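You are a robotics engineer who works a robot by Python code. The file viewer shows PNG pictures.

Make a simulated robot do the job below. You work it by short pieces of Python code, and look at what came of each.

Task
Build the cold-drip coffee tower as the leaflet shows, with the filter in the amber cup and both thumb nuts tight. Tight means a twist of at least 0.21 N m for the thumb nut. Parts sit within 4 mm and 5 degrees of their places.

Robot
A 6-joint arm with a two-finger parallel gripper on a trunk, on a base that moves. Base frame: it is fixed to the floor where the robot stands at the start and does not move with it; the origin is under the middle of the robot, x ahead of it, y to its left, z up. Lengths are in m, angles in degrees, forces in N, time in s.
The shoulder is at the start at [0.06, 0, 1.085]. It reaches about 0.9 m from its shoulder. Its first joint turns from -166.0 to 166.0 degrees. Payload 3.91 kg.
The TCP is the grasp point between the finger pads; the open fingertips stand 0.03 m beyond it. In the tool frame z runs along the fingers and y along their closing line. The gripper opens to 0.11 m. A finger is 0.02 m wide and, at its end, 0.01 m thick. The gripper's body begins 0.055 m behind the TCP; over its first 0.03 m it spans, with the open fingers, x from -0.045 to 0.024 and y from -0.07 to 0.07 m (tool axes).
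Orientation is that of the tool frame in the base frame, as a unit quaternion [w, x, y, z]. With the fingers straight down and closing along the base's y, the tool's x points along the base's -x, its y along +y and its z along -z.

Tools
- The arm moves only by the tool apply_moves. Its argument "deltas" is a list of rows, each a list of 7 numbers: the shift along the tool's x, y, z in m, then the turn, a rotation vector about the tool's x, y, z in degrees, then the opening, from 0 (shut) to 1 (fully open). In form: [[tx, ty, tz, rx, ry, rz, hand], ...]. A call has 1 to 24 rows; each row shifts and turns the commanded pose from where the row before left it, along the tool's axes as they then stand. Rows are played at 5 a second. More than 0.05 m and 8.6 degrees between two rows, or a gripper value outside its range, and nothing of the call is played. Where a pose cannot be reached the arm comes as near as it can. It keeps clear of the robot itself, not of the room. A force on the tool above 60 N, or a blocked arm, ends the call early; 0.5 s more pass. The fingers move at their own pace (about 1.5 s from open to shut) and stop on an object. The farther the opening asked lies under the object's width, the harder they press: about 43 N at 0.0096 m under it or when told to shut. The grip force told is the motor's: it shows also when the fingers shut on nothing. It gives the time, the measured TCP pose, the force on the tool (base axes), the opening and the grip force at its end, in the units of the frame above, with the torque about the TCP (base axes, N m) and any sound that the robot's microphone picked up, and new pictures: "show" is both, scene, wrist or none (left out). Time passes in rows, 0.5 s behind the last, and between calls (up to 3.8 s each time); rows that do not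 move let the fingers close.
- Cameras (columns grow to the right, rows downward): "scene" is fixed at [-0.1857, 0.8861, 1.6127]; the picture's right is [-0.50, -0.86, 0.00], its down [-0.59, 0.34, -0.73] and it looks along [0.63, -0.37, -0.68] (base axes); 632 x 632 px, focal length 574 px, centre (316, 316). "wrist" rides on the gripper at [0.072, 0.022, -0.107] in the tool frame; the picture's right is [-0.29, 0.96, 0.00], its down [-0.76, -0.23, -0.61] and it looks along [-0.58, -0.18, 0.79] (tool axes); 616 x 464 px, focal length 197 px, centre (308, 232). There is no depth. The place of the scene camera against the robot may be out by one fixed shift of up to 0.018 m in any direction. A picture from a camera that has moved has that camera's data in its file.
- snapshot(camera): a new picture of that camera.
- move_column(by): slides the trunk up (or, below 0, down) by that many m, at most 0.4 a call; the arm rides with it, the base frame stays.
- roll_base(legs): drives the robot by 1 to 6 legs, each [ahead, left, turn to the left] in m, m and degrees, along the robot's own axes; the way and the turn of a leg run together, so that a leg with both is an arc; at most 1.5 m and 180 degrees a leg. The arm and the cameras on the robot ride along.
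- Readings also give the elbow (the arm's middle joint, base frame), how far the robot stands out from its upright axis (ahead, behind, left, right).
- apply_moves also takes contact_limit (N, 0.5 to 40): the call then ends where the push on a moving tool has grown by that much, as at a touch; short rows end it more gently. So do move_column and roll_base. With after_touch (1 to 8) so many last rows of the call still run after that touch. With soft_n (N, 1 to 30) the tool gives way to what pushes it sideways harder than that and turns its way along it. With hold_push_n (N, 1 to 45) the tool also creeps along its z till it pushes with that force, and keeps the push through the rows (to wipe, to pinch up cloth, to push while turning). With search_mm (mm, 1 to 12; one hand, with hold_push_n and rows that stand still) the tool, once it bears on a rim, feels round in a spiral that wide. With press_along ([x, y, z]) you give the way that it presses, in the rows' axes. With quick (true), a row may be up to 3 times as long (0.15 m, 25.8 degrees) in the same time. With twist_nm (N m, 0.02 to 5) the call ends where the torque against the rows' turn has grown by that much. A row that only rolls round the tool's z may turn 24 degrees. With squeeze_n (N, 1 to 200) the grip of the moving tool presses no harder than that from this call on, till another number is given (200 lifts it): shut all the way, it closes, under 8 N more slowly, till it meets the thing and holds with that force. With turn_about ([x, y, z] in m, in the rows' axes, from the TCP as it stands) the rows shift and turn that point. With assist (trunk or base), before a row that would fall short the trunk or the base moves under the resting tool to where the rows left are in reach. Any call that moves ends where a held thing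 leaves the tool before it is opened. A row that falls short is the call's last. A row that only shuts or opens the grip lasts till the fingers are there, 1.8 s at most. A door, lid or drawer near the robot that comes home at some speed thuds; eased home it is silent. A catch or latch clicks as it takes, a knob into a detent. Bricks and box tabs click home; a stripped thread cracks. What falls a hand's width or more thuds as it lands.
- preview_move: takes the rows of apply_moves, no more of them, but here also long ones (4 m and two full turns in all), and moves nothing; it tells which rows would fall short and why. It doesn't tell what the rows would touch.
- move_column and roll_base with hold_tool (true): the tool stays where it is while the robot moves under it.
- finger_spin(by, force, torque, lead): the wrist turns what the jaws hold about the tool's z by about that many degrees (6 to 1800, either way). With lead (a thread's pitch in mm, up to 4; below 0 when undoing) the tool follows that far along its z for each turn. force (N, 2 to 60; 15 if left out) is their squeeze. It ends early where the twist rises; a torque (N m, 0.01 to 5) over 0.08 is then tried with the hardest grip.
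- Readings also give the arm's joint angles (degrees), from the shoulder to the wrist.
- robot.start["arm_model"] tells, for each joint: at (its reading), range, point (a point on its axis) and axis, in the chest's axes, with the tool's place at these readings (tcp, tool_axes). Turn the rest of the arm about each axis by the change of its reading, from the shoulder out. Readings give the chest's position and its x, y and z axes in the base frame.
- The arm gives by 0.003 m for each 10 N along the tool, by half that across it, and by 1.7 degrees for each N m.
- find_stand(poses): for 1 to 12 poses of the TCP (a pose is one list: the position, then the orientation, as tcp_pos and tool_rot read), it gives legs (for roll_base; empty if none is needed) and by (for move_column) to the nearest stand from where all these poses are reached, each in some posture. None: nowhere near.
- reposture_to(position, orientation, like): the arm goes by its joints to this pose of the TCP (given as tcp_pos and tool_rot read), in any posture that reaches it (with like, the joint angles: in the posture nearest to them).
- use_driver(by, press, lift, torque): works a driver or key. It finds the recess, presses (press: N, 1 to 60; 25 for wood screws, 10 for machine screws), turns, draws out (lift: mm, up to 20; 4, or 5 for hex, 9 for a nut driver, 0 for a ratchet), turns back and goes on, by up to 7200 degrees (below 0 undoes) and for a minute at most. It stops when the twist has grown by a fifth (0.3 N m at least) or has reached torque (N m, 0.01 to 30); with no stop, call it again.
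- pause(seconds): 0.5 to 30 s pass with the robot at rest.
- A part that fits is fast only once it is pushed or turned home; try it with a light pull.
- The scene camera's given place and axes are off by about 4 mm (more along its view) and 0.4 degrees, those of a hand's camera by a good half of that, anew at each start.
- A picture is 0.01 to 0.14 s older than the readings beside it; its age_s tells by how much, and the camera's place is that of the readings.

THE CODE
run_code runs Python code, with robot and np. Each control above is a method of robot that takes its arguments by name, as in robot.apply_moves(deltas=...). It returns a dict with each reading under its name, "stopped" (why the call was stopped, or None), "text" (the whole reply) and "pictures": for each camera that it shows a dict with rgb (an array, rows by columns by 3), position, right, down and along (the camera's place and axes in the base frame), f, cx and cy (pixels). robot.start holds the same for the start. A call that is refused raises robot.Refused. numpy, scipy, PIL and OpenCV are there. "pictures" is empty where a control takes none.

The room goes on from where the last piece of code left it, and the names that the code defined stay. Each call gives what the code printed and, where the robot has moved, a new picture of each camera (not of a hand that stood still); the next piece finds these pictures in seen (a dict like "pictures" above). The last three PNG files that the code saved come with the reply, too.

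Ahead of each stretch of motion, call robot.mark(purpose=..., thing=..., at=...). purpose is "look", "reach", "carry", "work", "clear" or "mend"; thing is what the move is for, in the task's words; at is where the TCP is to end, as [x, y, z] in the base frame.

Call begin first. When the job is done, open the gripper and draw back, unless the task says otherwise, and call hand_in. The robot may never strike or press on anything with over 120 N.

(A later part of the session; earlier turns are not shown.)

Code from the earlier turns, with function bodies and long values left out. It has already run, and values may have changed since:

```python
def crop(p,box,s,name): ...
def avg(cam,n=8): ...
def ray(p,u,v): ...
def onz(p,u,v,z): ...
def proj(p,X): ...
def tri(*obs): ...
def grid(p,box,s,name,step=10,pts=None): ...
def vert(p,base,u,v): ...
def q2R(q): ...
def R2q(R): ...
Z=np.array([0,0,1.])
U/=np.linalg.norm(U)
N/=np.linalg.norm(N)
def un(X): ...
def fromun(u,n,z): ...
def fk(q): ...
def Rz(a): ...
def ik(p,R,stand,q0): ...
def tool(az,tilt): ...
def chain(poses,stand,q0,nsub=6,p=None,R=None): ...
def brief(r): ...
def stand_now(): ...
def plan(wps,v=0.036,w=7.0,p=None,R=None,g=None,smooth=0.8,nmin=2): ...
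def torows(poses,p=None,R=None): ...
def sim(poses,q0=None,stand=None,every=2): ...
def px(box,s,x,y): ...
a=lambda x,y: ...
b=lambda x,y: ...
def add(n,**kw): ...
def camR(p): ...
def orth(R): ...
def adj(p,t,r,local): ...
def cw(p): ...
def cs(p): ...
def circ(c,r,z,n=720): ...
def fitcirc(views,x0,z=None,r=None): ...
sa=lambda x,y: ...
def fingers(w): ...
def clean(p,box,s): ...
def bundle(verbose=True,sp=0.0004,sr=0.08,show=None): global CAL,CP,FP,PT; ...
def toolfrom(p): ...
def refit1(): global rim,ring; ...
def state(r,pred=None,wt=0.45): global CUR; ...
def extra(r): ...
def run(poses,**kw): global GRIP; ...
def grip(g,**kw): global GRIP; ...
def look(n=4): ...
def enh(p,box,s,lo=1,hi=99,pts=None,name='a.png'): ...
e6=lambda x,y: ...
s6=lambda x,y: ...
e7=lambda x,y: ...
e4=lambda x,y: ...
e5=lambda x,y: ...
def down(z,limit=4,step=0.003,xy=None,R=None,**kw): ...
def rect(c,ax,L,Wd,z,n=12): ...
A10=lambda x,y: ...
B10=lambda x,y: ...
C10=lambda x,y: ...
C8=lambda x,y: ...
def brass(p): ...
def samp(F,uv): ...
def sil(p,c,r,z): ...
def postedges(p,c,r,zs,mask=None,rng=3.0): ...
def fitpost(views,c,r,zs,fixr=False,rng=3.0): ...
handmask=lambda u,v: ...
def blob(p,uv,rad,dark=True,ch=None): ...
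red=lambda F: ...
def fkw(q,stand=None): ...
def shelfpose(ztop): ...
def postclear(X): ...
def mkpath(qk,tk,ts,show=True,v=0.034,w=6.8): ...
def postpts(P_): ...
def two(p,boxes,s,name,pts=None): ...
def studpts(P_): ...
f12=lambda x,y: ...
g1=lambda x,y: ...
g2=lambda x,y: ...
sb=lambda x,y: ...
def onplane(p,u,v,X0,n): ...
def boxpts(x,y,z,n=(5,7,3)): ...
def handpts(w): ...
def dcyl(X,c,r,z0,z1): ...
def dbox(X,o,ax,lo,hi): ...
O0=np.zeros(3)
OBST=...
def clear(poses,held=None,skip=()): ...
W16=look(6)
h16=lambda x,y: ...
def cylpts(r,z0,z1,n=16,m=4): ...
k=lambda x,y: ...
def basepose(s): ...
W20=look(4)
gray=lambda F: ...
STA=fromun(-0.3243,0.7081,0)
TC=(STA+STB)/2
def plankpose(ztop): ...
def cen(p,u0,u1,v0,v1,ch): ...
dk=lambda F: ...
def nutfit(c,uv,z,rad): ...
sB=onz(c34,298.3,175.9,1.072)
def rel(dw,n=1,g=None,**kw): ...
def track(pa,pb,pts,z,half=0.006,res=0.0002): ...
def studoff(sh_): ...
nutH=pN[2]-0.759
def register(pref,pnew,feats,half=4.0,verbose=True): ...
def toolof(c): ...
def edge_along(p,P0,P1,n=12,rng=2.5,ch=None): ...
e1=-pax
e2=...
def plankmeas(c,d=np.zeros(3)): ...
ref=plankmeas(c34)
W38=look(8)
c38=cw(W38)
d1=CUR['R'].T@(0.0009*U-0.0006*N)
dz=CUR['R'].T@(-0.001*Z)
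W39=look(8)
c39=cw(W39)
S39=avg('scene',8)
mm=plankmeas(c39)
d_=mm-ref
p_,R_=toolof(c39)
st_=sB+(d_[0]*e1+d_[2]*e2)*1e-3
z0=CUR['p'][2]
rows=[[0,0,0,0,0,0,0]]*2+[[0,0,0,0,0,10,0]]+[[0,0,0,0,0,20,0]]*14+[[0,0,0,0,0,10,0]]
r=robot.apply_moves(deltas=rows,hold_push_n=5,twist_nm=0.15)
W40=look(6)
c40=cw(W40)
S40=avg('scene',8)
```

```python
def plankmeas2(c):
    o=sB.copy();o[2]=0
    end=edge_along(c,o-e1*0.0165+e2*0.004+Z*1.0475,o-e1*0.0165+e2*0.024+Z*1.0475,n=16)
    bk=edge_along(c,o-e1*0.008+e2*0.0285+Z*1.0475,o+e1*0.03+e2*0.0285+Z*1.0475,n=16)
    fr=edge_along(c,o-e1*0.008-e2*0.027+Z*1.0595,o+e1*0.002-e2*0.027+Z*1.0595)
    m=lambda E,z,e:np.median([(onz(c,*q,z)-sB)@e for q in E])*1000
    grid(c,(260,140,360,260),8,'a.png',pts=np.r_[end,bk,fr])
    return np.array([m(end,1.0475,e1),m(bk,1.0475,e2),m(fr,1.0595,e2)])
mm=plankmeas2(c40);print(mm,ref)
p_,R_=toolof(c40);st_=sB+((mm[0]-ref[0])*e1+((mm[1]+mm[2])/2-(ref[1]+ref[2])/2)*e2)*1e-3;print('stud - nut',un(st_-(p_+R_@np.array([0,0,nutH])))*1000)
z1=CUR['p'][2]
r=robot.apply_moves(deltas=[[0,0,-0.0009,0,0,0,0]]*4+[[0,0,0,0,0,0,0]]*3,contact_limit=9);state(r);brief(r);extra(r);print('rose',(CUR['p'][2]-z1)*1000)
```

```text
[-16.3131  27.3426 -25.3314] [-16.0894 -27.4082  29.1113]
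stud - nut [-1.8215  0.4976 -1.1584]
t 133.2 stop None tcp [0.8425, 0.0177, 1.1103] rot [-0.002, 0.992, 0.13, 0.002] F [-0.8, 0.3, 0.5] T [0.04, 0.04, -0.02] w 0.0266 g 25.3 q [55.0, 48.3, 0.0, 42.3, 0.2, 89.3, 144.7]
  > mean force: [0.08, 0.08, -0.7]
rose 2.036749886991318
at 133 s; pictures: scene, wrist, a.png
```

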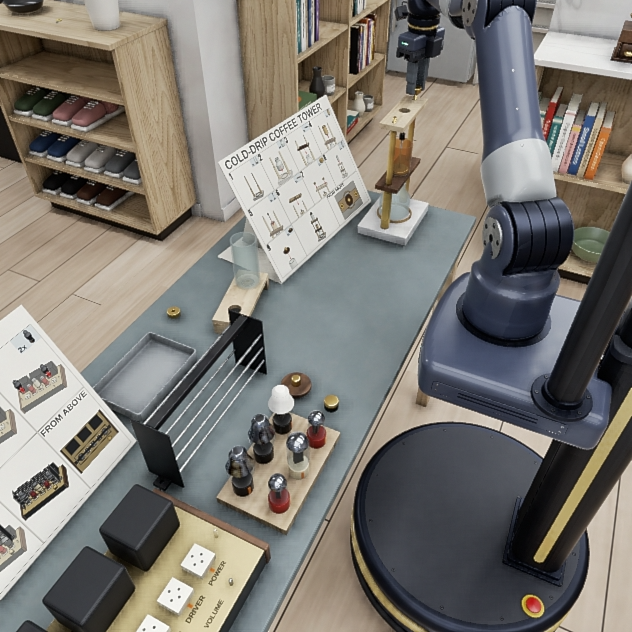

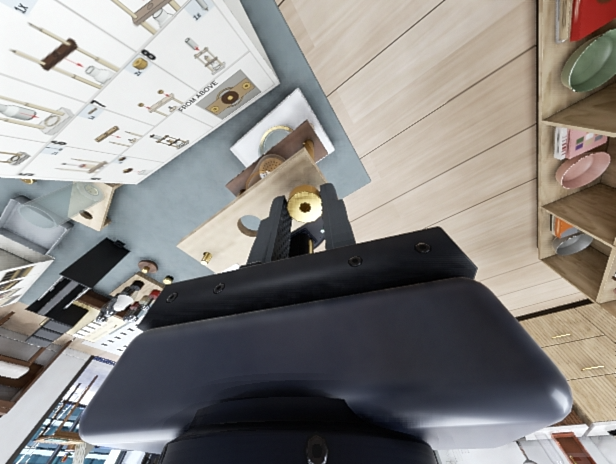

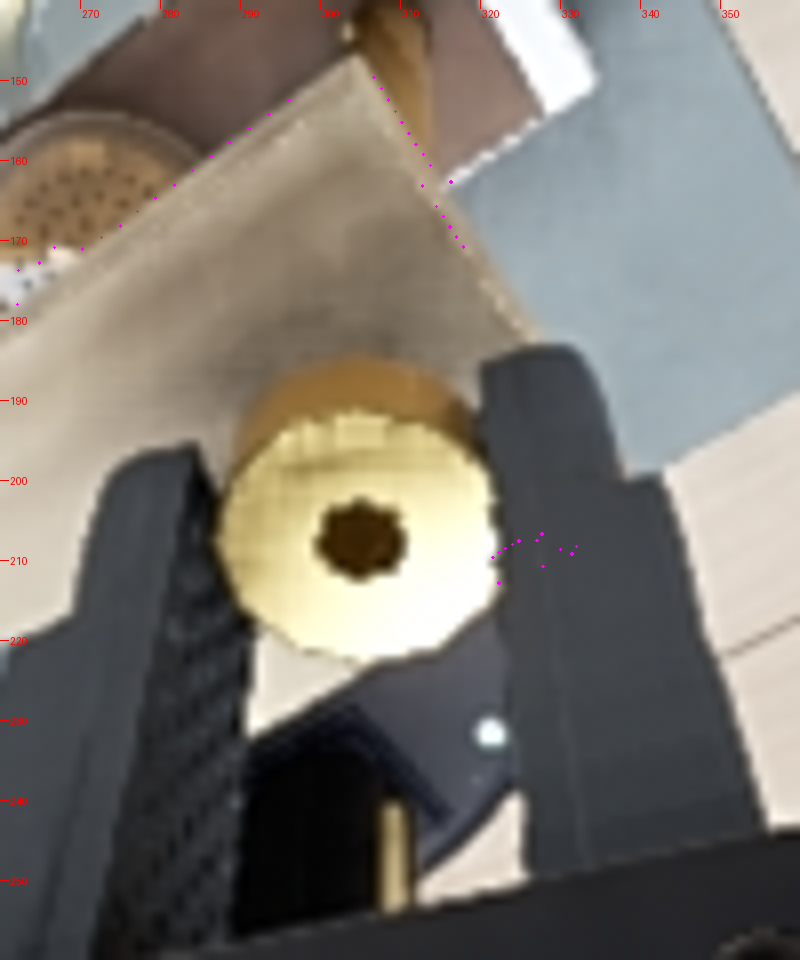

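```python
W41=look(8);c41=cw(W41);S41=avg('scene',10)
def plankmeas2(c,name='a.png'):
    o=sB.copy();o[2]=0
    end=edge_along(c,o-e1*0.0165+e2*0.016+Z*1.0475,o-e1*0.0165+e2*0.026+Z*1.0475,n=10)
    bk=edge_along(c,o-e1*0.008+e2*0.0275+Z*1.0475,o+e1*0.015+e2*0.0275+Z*1.0475,n=16)
    fr=edge_along(c,o+e1*0.016-e2*0.028+Z*1.0595,o+e1*0.024-e2*0.028+Z*1.0595)
    m=lambda E,z,e:np.median([(onz(c,*q,z)-sB)@e for q in E])*1000
    grid(c,(190,135,350,275),7,name,pts=np.r_[end,bk,fr,proj(c,np.r_[circ(STA,0.003,1.073,6),circ(TC,0.0133,1.0595,12)])])
    return np.array([m(end,1.0475,e1),m(bk,1.0475,e2),m(fr,1.0595,e2)])
mm=plankmeas2(c41);print(mm,un(CUR['p']),un(sB))
grid(cs(S41),(400,70,435,110),24,'b.png',pts=proj(cs(S41),np.r_[[np.r_[sB[:2],z] for z in np.arange(1.06,1.11,0.005)]]))
```

```text
[-15.855   27.0401 -29.6848] [-0.4574  0.7071  1.1101] [-0.4589  0.7071  1.072 ]
at 133 s; pictures: a.png, b.png
```

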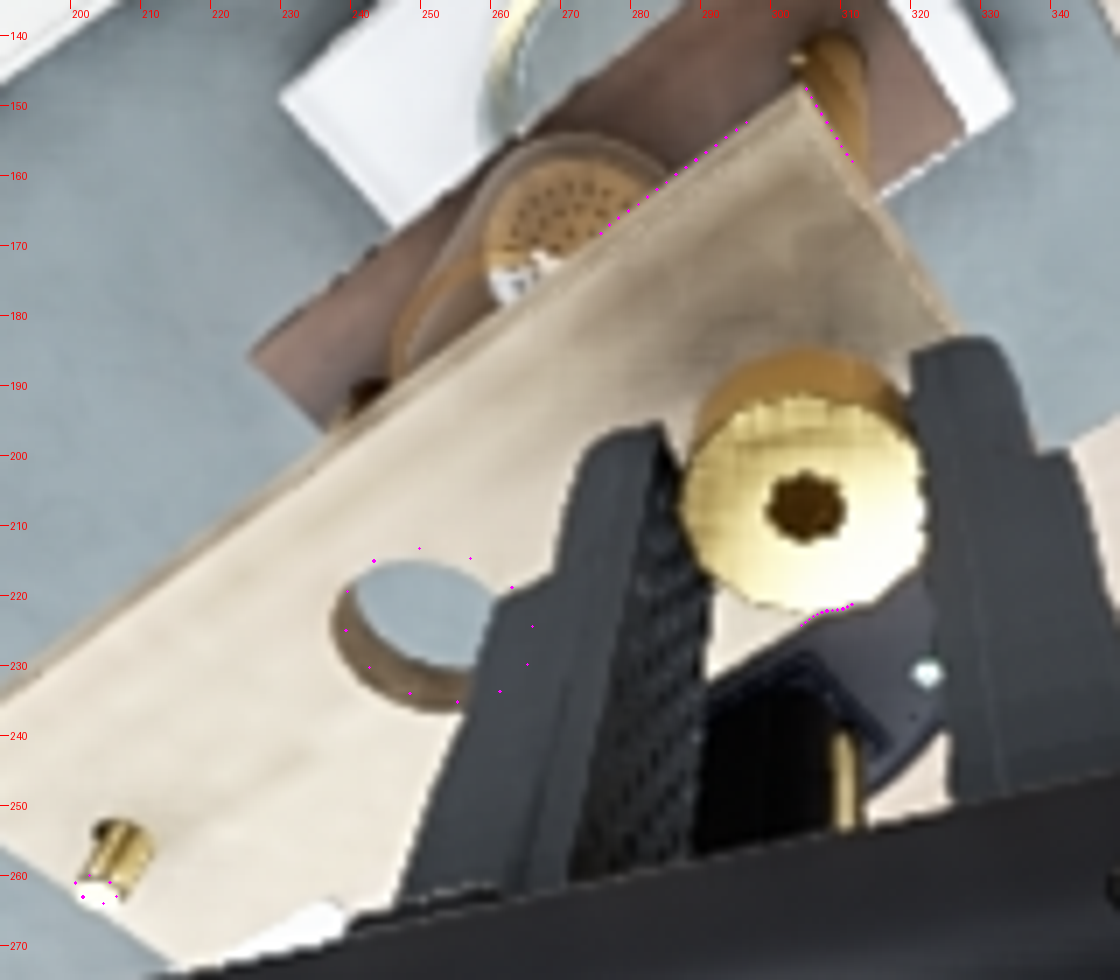

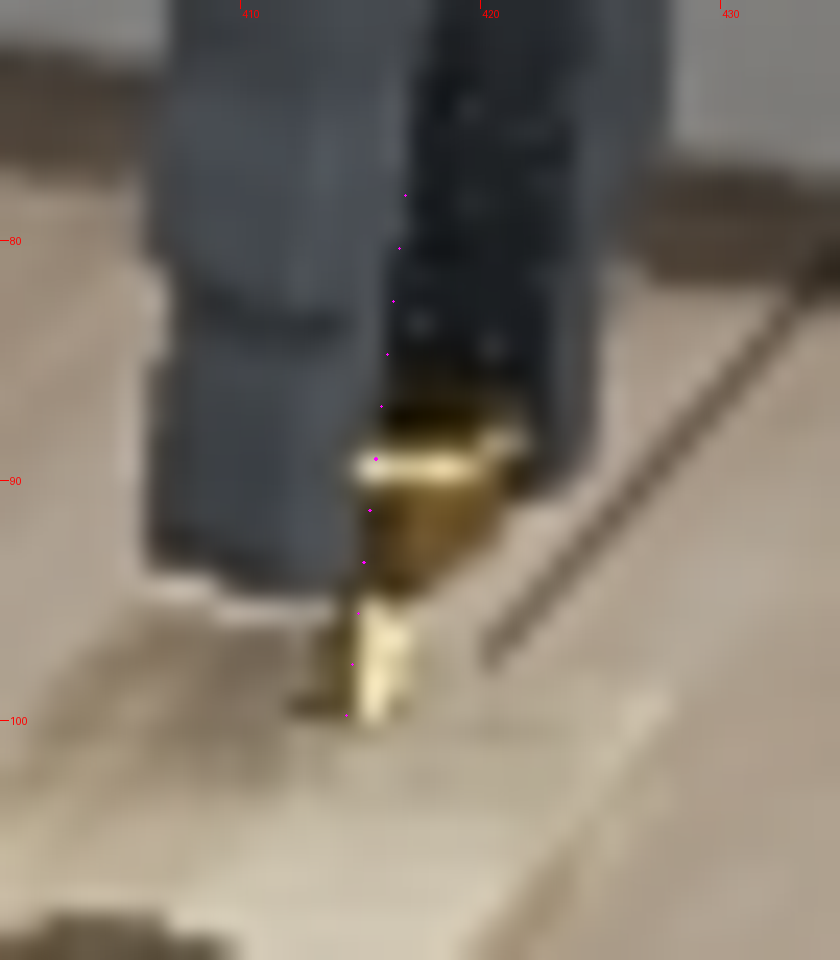

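```python
robot.mark(purpose='mend',thing='thumb nut',at=np.r_[sB[:2],1.104].tolist())
rel(-0.0017*U-0.0011*N-0.0003*Z,2)
z0=CUR['p'][2]
r=robot.apply_moves(deltas=[[0,0,0,0,0,0,0]]*10,hold_push_n=8,search_mm=3);state(r);print(r['text']);print(un(CUR['p']),'sank',(z0-CUR['p'][2])*1000)
W42=look(8);c42=cw(W42);S42=avg('scene',10)
print(plankmeas2(c42))
grid(cs(S42),(400,70,435,110),24,'b.png')
```

```text
t 134.0 stop None tcp [0.8426, 0.0155, 1.1102] rot [-0.002, 0.992, 0.13, 0.002] F [0.1, 0.0, -0.6] T [0.01, -0.03, 0.03] w 0.0266 g 25.2 q [55.2, 48.5, 0.0, 42.0, 0.2, 89.4, 144.4]
est [-0.4594  0.706   1.1103]
time_s: 144.6
tcp_pos: [0.8447, 0.008, 1.0995]
tool_rot: [0.002, 0.992, 0.125, -0.002]
force: [1.6, -0.5, 8.6]
mean force: [-0.84, 0.1, 6.83]
ft_torque: [0.04, 0.07, -0.01]
gripper_width: 0.0266
grasp_force: 25.3
joint angles: [55.6, 49.9, 0.0, 41.3, -0.3, 88.8, 144.6]
elbow: [0.5297, 0.1292, 1.3436]
joints allow a turn about the tool's z of: [20.0, -310.0]
the tool went since the first touch: [0.0025, -0.0076, -0.0006]
trunk travel left (down, up): [-0.525, 0.065]
robot x, y, heading: [0.2408, 0.1897, 34.4]
stands out: [0.481, 0.296, 0.296, 0.561]
chest position: [0.2418, 0.1882, 1.0837]
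chest axes: [[0.8241, 0.5664, -0.0002], [-0.5664, 0.8241, 0.0005], [0.0004, -0.0003, 1.0]]
[-0.4672  0.7037  1.0997] sank 10.657848990275554
[-18.0355  28.7143 -27.7016]
at 145 s; pictures: scene, wrist, a.png, b.png
```

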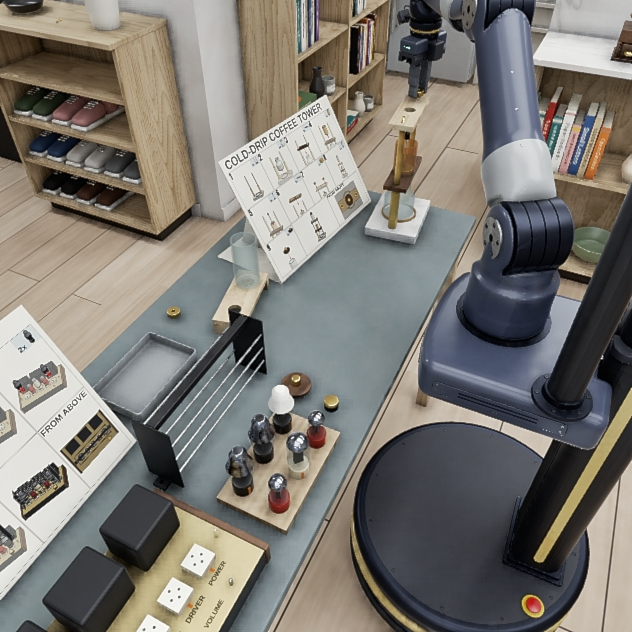

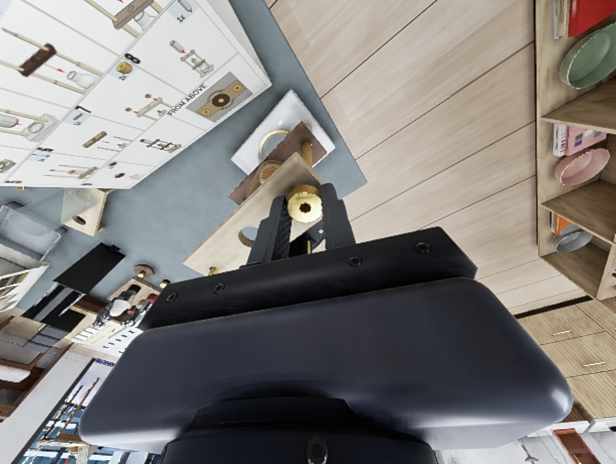

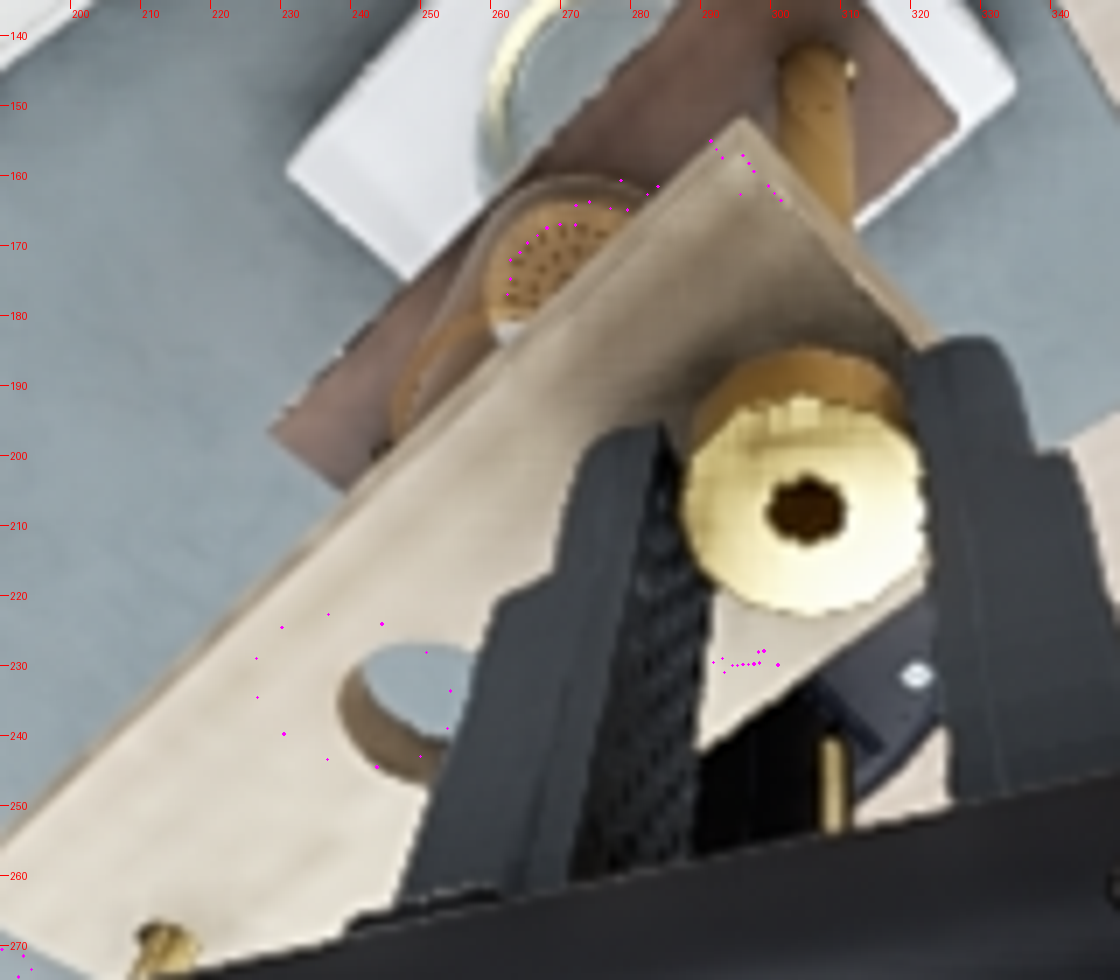

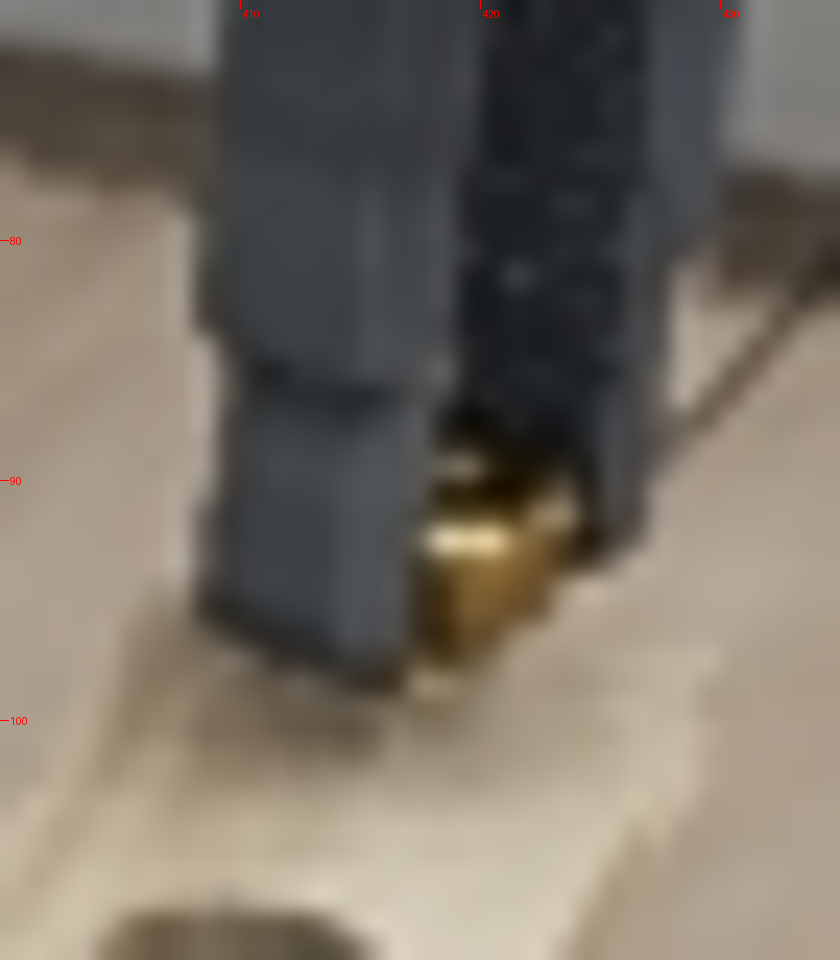

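```python
grid(S42,(345,75,485,255),7,'a.png')
grid(W42,(170,60,380,290),5.5,'b.png')
c_=cs(S42)
for nm,(u,v) in dict(M3=(364.3,228),M1=(416,237.6),M2=(430.7,200.5)).items(): print(nm,un(onz(c_,u,v,0.7865)))
```

```text
M3 [-0.299   0.7536  0.7865]
M1 [-0.3142  0.6233  0.7865]
M2 [-0.4937  0.6413  0.7865]
at 145 s; pictures: a.png, b.png
```

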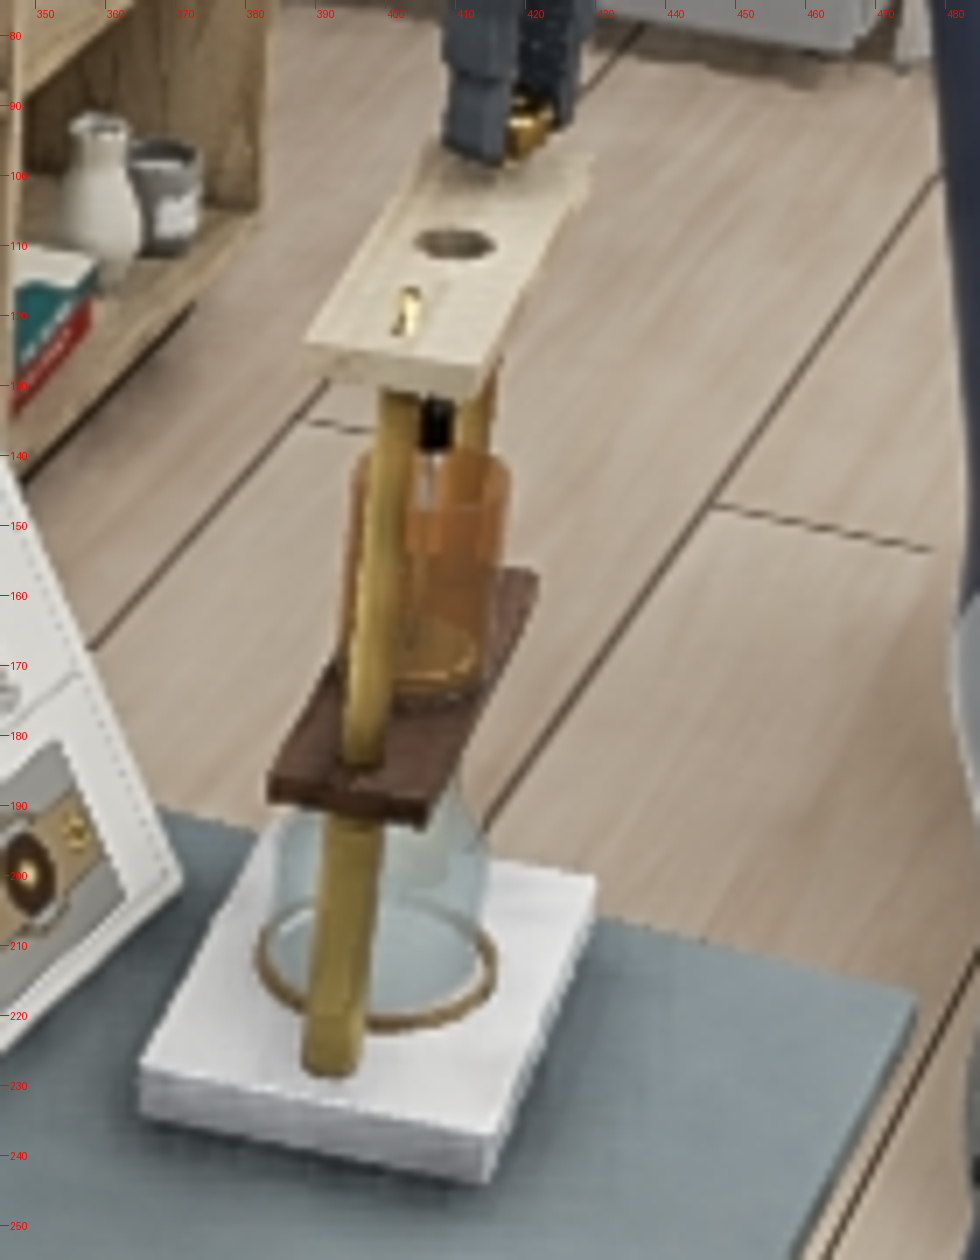

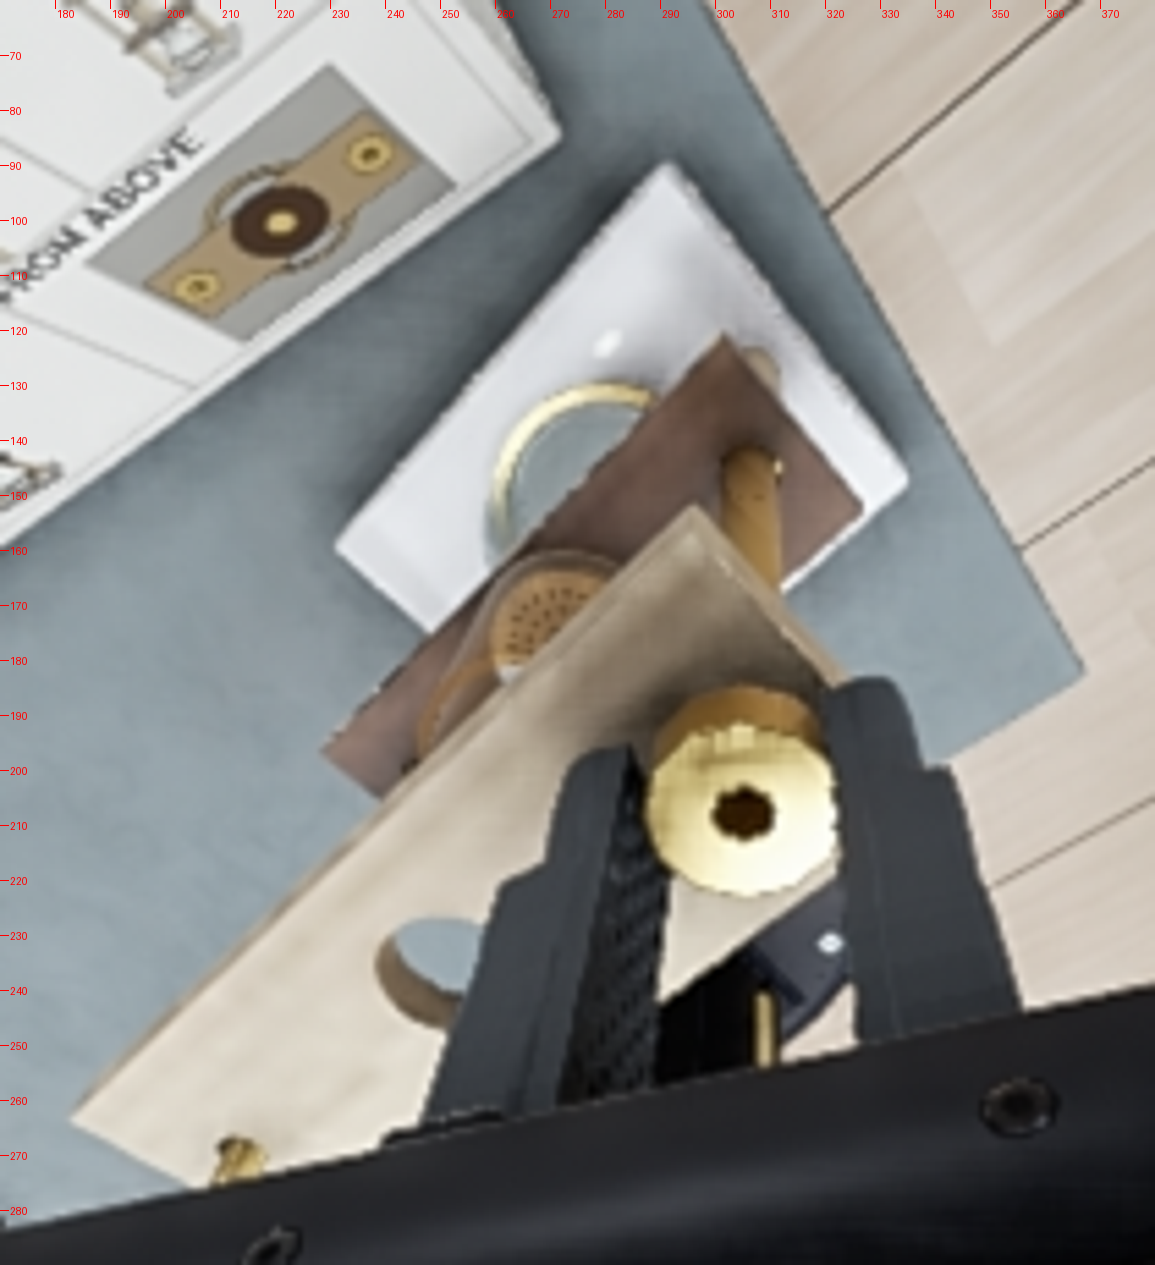

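```python
m42=lambda x,y:px((170,60),5.5,x,y)
M4,M2_,M3_=[onz(c42,*m42(*q),0.786) for q in ((667,160),(910,481),(333,546))]
print(un(M4),un(M2_),un(M3_),np.linalg.norm(M4-M2_),np.linalg.norm(M4-M3_))
cen_=(M2_+M3_)/2;ax_=(M4-M3_)/np.linalg.norm(M4-M3_);print('slab centre',un(cen_),'post B foot',un(cen_+ax_*0.0678),'az',np.degrees(np.arctan2(ax_[1],ax_[0])))
d1,d2,d3=[onz(c42,*m42(*q),0.909) for q in ((722,333),(864,510),(320,750))]
print('shelf centre',un((d2+d3)/2),'post B at shelf',un((d2+d3)/2+ax_*0.0678),np.linalg.norm(d1-d3))
q1,q2=[onz(c42,*m42(*q),z) for q,z in (((693,504),1.0475),((68,1118),1.0595))];e_=np.cross(Z,ax_);e_*=np.sign(e_@N)
print('post B at plank',un(q1-ax_*0.0167-e_*0.0278),np.linalg.norm((q1-q2)[:2]),'nut',un(CUR['p']))
```

```text
[-0.4833  0.7694  0.786 ] [-0.4944  0.6417  0.786 ] [-0.3046  0.7527  0.786 ] 0.128167860158391 0.17948459987290816
slab centre [-0.3995  0.6972  0.786 ] post B foot [-0.467   0.7035  0.786 ] az -50.539665200510726
shelf centre [-0.4002  0.6979  0.909 ] post B at shelf [-0.4677  0.7042  0.909 ] 0.16791220514376645
post B at plank [-0.4658  0.7037  1.0475] 0.16956158050414297 nut [-0.4672  0.7037  1.0997]
at 145 s; pictures: none, as the robot has not moved
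```

```python
robot.mark(purpose='work',thing='thumb nut',at=np.r_[CUR['p'][:2],1.0595+nutH].tolist())
rel(0.0018*Z,1)
r=robot.finger_spin(by=1800,force=15,torque=0.32,lead=1.25);state(r);print(r['text']);print(un(CUR['p']))
W43=look(8);c43=cw(W43);S43=avg('scene',10)
grid(c43,(250,130,370,260),8,'a.png')
grid(cs(S43),(385,60,445,135),13,'b.png')
```

```text
t 145.1 stop None tcp [0.8447, 0.008, 1.0995] rot [0.002, 0.992, 0.125, -0.002] F [0.8, -0.3, 6.1] T [0.01, 0.05, 0.02] w 0.0266 g 25.4 q [55.6, 49.8, 0.0, 41.4, -0.3, 88.8, 144.6]
est [-0.4672  0.7037  1.1005]
time_s: 203.4
tcp_pos: [0.8448, 0.0066, 1.0982]
tool_rot: [-0.002, 0.993, 0.12, 0.0]
force: [0.1, -0.7, -0.5]
mean force: [-0.24, -0.08, -0.05]
ft_torque: [0.01, -0.01, -0.01]
gripper_width: 0.0415
grasp_force: 0.1
joint angles: [55.8, 49.9, 0.0, 41.6, 0.3, 88.5, 144.7]
elbow: [0.5334, 0.129, 1.3414]
trunk travel left (down, up): [-0.525, 0.065]
robot x, y, heading: [0.2406, 0.1897, 34.4]
stands out: [0.48, 0.296, 0.296, 0.562]
chest position: [0.2421, 0.1882, 1.0836]
chest axes: [[0.8241, 0.5664, -0.0005], [-0.5664, 0.8241, 0.0007], [0.0009, -0.0003, 1.0]]
fingers rolled: 900.0
strokes: 6
[-0.4682  0.7038  1.0975]
at 203 s; pictures: scene, wrist, a.png, b.png
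```

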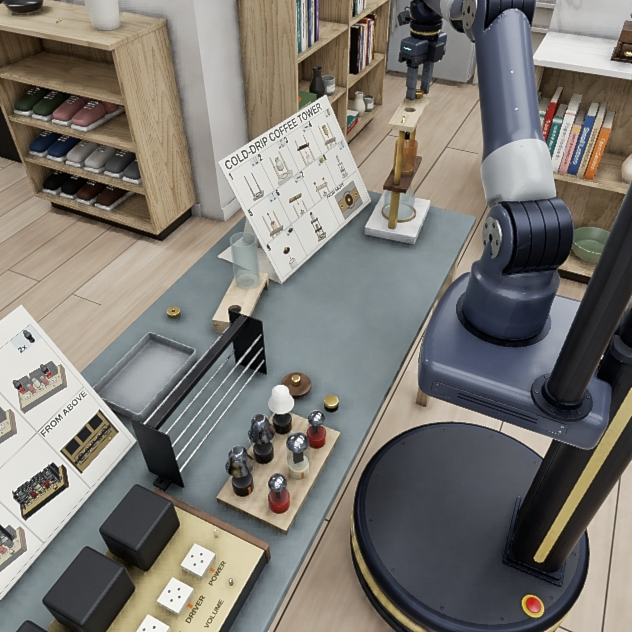

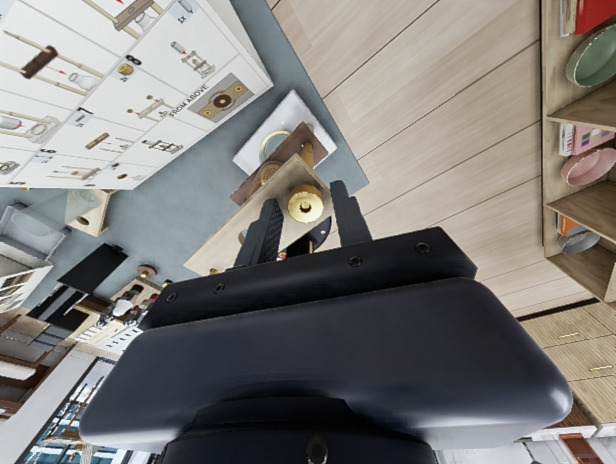

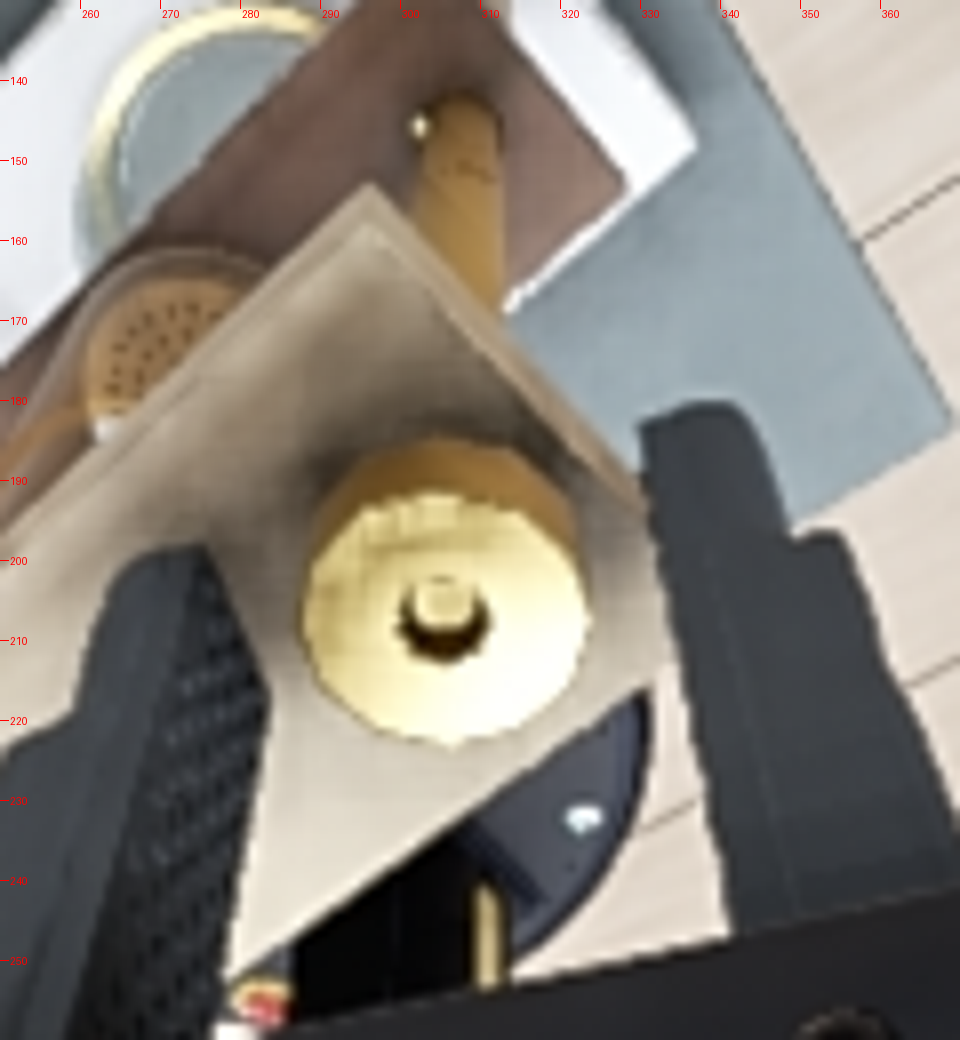

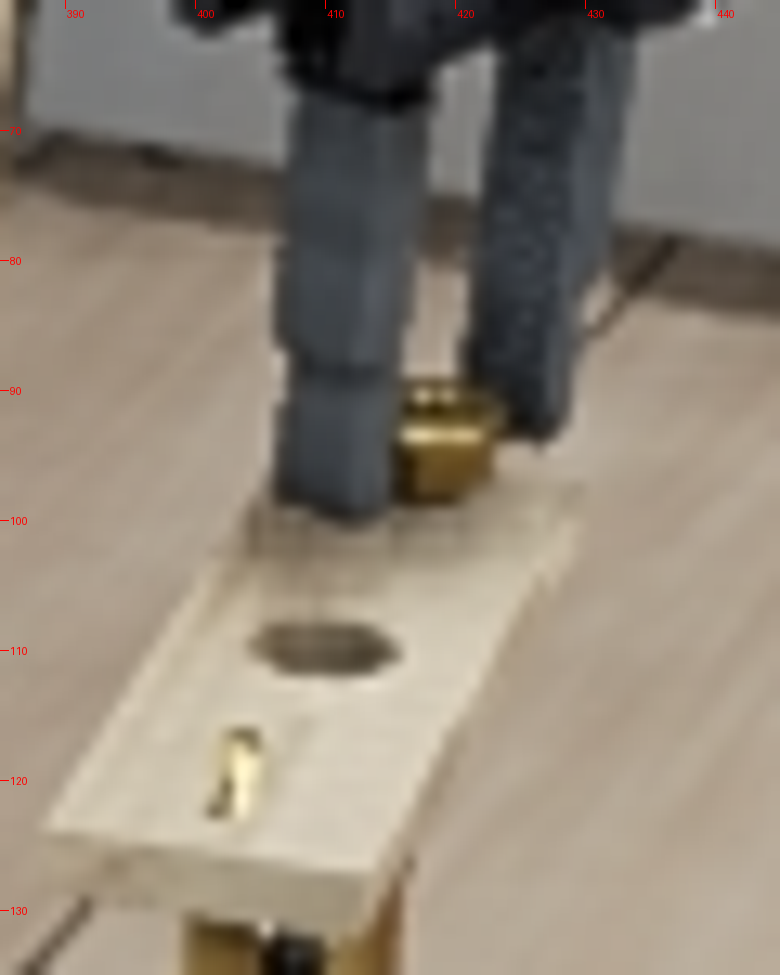

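```python
r=robot.finger_spin(by=1080,force=15,torque=0.32,lead=1.25);state(r);print(r['stopped']);print(r['text']);print(un(CUR['p']))
W44=look(8);c44=cw(W44);S44=avg('scene',10)
grid(c44,(250,130,370,260),8,'a.png')
grid(cs(S44),(385,60,445,135),13,'b.png')
```

```text
the twist at the wrist rose to the torque asked for
time_s: 272.3
tcp_pos: [0.8457, 0.0077, 1.0953]
tool_rot: [0.002, 0.221, 0.975, -0.001]
force: [0.0, -0.5, 0.1]
mean force: [-0.26, 0.03, -0.32]
ft_torque: [-0.01, 0.02, -0.01]
gripper_width: 0.0416
grasp_force: 0.1
joint angles: [55.7, 49.7, 0.0, 42.4, -0.1, 87.6, 4.5]
elbow: [0.5333, 0.1305, 1.3445]
trunk travel left (down, up): [-0.525, 0.065]
robot x, y, heading: [0.2407, 0.1897, 34.4]
stands out: [0.456, 0.296, 0.296, 0.545]
chest position: [0.2421, 0.1882, 1.0836]
chest axes: [[0.8241, 0.5664, -0.0005], [-0.5664, 0.8241, 0.0007], [0.0009, -0.0003, 1.0]]
fingers rolled: 759.0
strokes: 7
stopped: the twist at the wrist rose to the torque asked for
[-0.4673  0.704   1.0947]
at 272 s; pictures: scene, wrist, a.png, b.png
```

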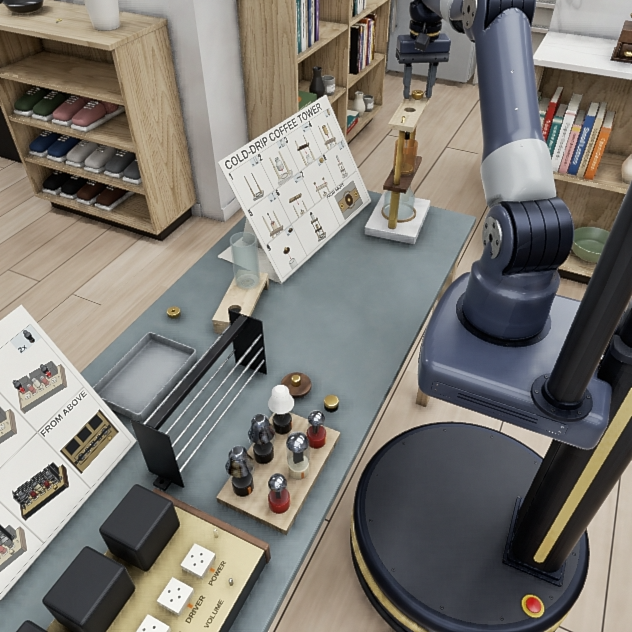

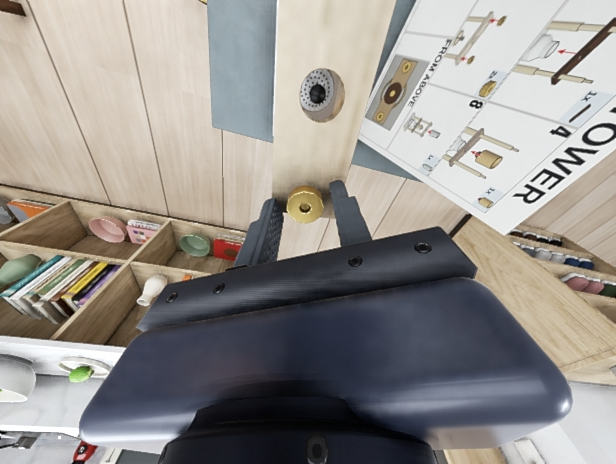

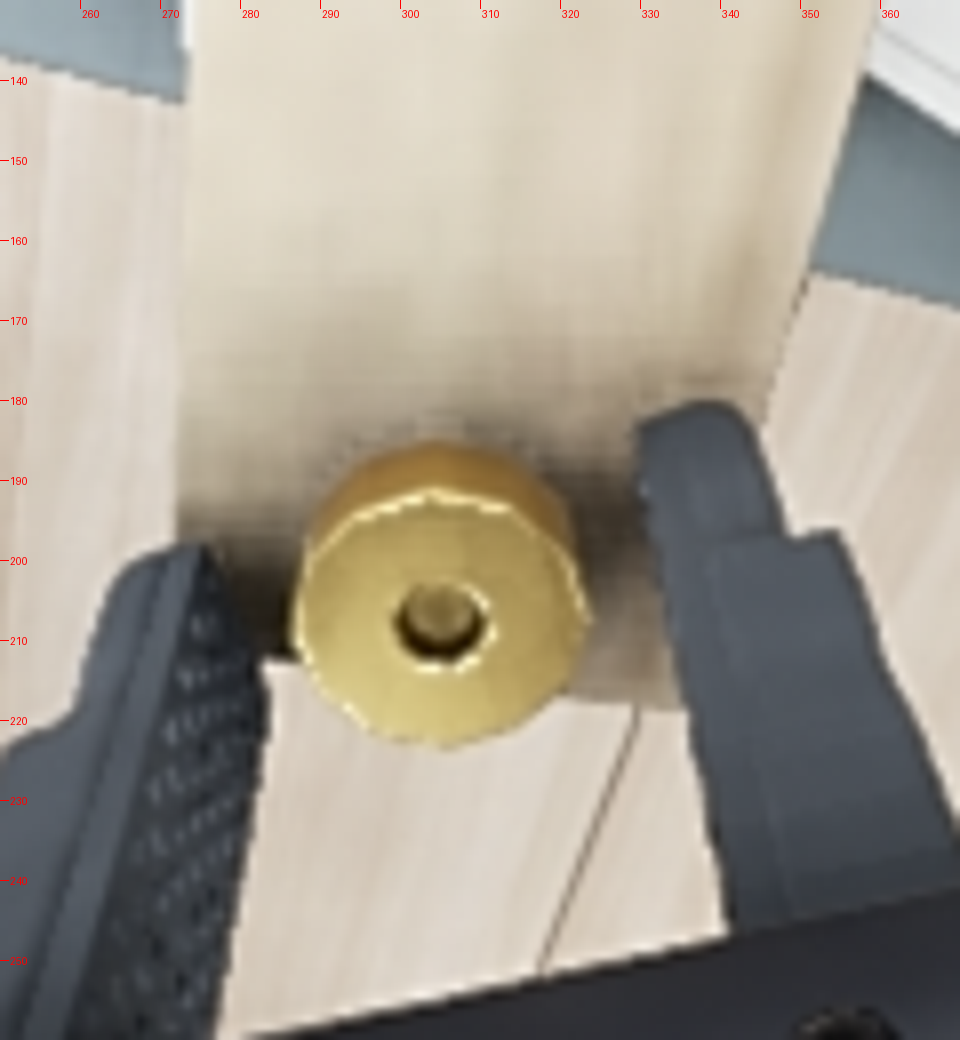

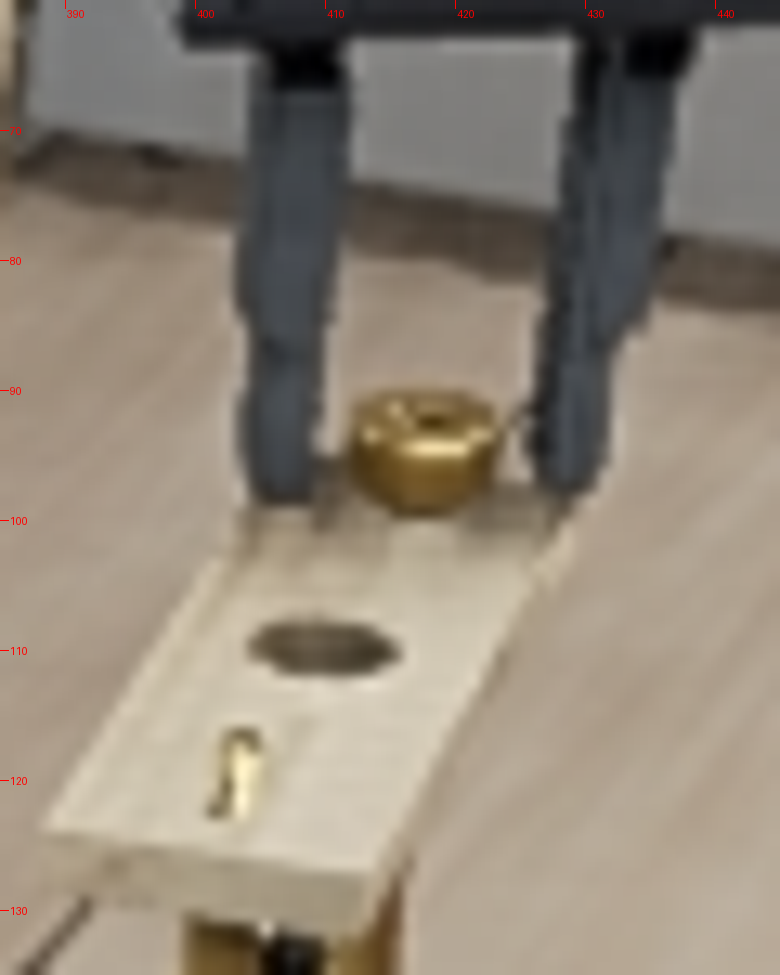

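```python
pts,el=blob(c44,(321.5,94.5),24,ch=lambda F:F.mean(2));
mh=fitcirc([(c44,[(298.5,94),(302,77),(312,68.5),(324,68),(337,77),(344.5,96),(341,113),(326,122),(308,117)])],np.r_[cen_[:2],1.0595,0.0133],z=1.0595,r=0.0133)
NB=onz(c44,305.1,207.6,1.0753);print(un(NB))
TC=np.r_[cen_[:2],0]+0.0003*U;pax=ax_.copy();pax[2]=0;azP=np.degrees(np.arctan2(pax[1],pax[0]))
POSTA=STA=TC-pax*0.0678;POSTB=STB=TC+pax*0.0678;print(un(STA),un(STB))
OBST['nutB']=lambda X:dcyl(X,STB,0.0142,1.0595,1.0755)
OBST['rack']=lambda X:dbox(X,O0,[U,N,Z],[-0.025,0.835,0.76],[0.16,0.945,0.80])
OBST['tray']=lambda X:dbox(X,O0,[U,N,Z],[0.235,0.89,0.76],[0.47,1.06,0.79])
NUT2=np.array([0.7546,0.6925,0]);print(un(onz(cw(W20),442,90.5,0.7745)),un(onz(cw(W16),394,57.5,0.7745)))
Rn=tool(214,0);p0=CUR['p'];GRIP=0.0416
ps=plan([(p0+Z*0.05,CUR['R'],0.042),(fromun(-0.33,0.73,1.155),tool(165,0),0.045),(fromun(-0.05,0.85,1.10),tool(190,0),0.045),(fromun(0.125,0.985,0.98),tool(210,0),0.045),(NUT2+Z*0.90,Rn,0.045),(NUT2+Z*0.835,Rn,0.045)],v=0.043,smooth=0.7)
print(len(ps));clear(ps);sim(ps,every=5)
t=robot.preview_move(deltas=torows(ps))['text'];print(t)
```

```text
circle [0.8014 0.0605 1.0595 0.0133] un [-0.3995  0.6974  1.0595] rms 1.53
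[-0.4674  0.7038  1.0753]
[-0.3317  0.6909  0.    ] [-0.4667  0.7035  0.    ]
[0.1492 1.011  0.7745] [0.15   1.0125 0.7745]
24
{'postA': (0.049, 5), 'postB': (0.017, 0), 'leaflet': (0.072, 16), 'glass': (0.065, 17), 'cage': (0.064, 23), 'table': (0.044, 23), 'plank': (0.017, 0), 'nutB': (0.006, 0), 'rack': (0.058, 23), 'tray': (0.054, 23)}
0 [-0.467  0.704  1.106] [55. 49.  0. 41. -0. 89.  4.] step 2 
5 [-0.316  0.737  1.151] [42. 32.  0. 62. -0. 86.  6.] step 5 
10 [-0.13   0.816  1.116] [19. 29.  0. 72. -0. 79. 13.] step 5 
15 [0.031 0.913 1.044] [-1. 44.  0. 61. -0. 75. 16.] step 4 
20 [0.144 1.006 0.915] [-11.  71.   0.  33.  -0.  76.  12.] step 6 
23 [0.15  1.013 0.835] [-11.  80.   0.  29.  -0.  71.  12.] step 1 
every row is in reach
at 272 s; pictures: scene, wrist
```

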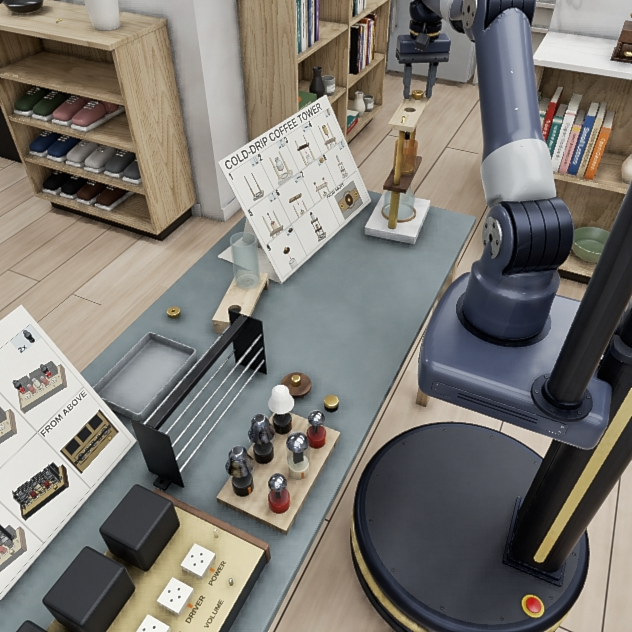

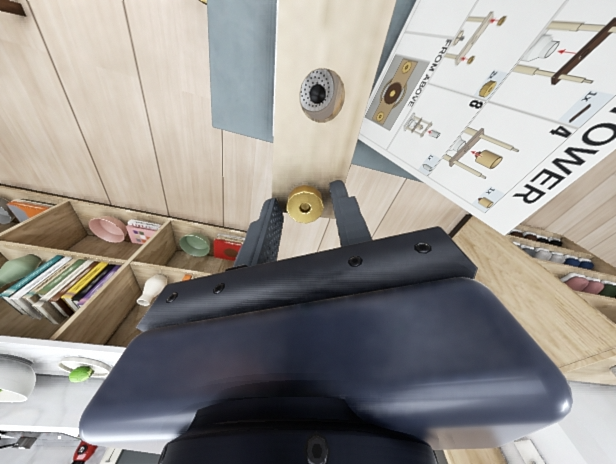

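```python
NUT2=fromun(0.1497,1.012,0)
print(ik(NUT2+Z*0.7942,Rn,stand_now(),[-11,80,0,29,0,71,12]))
robot.mark(purpose='clear',thing='thumb nut',at=(p0+Z*0.05).tolist())
robot.mark(purpose='reach',thing='thumb nut',at=(NUT2+Z*0.7942).tolist())
run(ps)
W45=look(8);c45=cw(W45)
grid(c45,(275,150,340,215),16,'a.png',pts=proj(c45,np.r_[circ(NUT2,0.0137,0.7745,12),circ(NUT2,0.004,0.7745,8)]))
```

```text
(array([-11.0873,  83.9859,   0.    ,  27.8932,  -0.0284,  68.167 ,  11.4936]), np.float64(2.763944972388323e-09))
t 278.1 stop None tcp [0.7591, 0.6916, 0.8343] rot [0.001, -0.288, 0.958, -0.003] F [-0.3, 0.2, -0.3] T [0.02, 0.0, -0.02] w 0.0445 g 0.0 q [-10.6, 79.8, 0.0, 29.2, -0.4, 71.0, 11.6]
est [0.7595 0.6912 0.835 ] un [0.1462 1.0164 0.835 ] meas err mm [ 4.9 -1.3 -0. ] deg [-0.32 -0.2  -0.33]
at 278 s; pictures: scene, wrist, a.png
```

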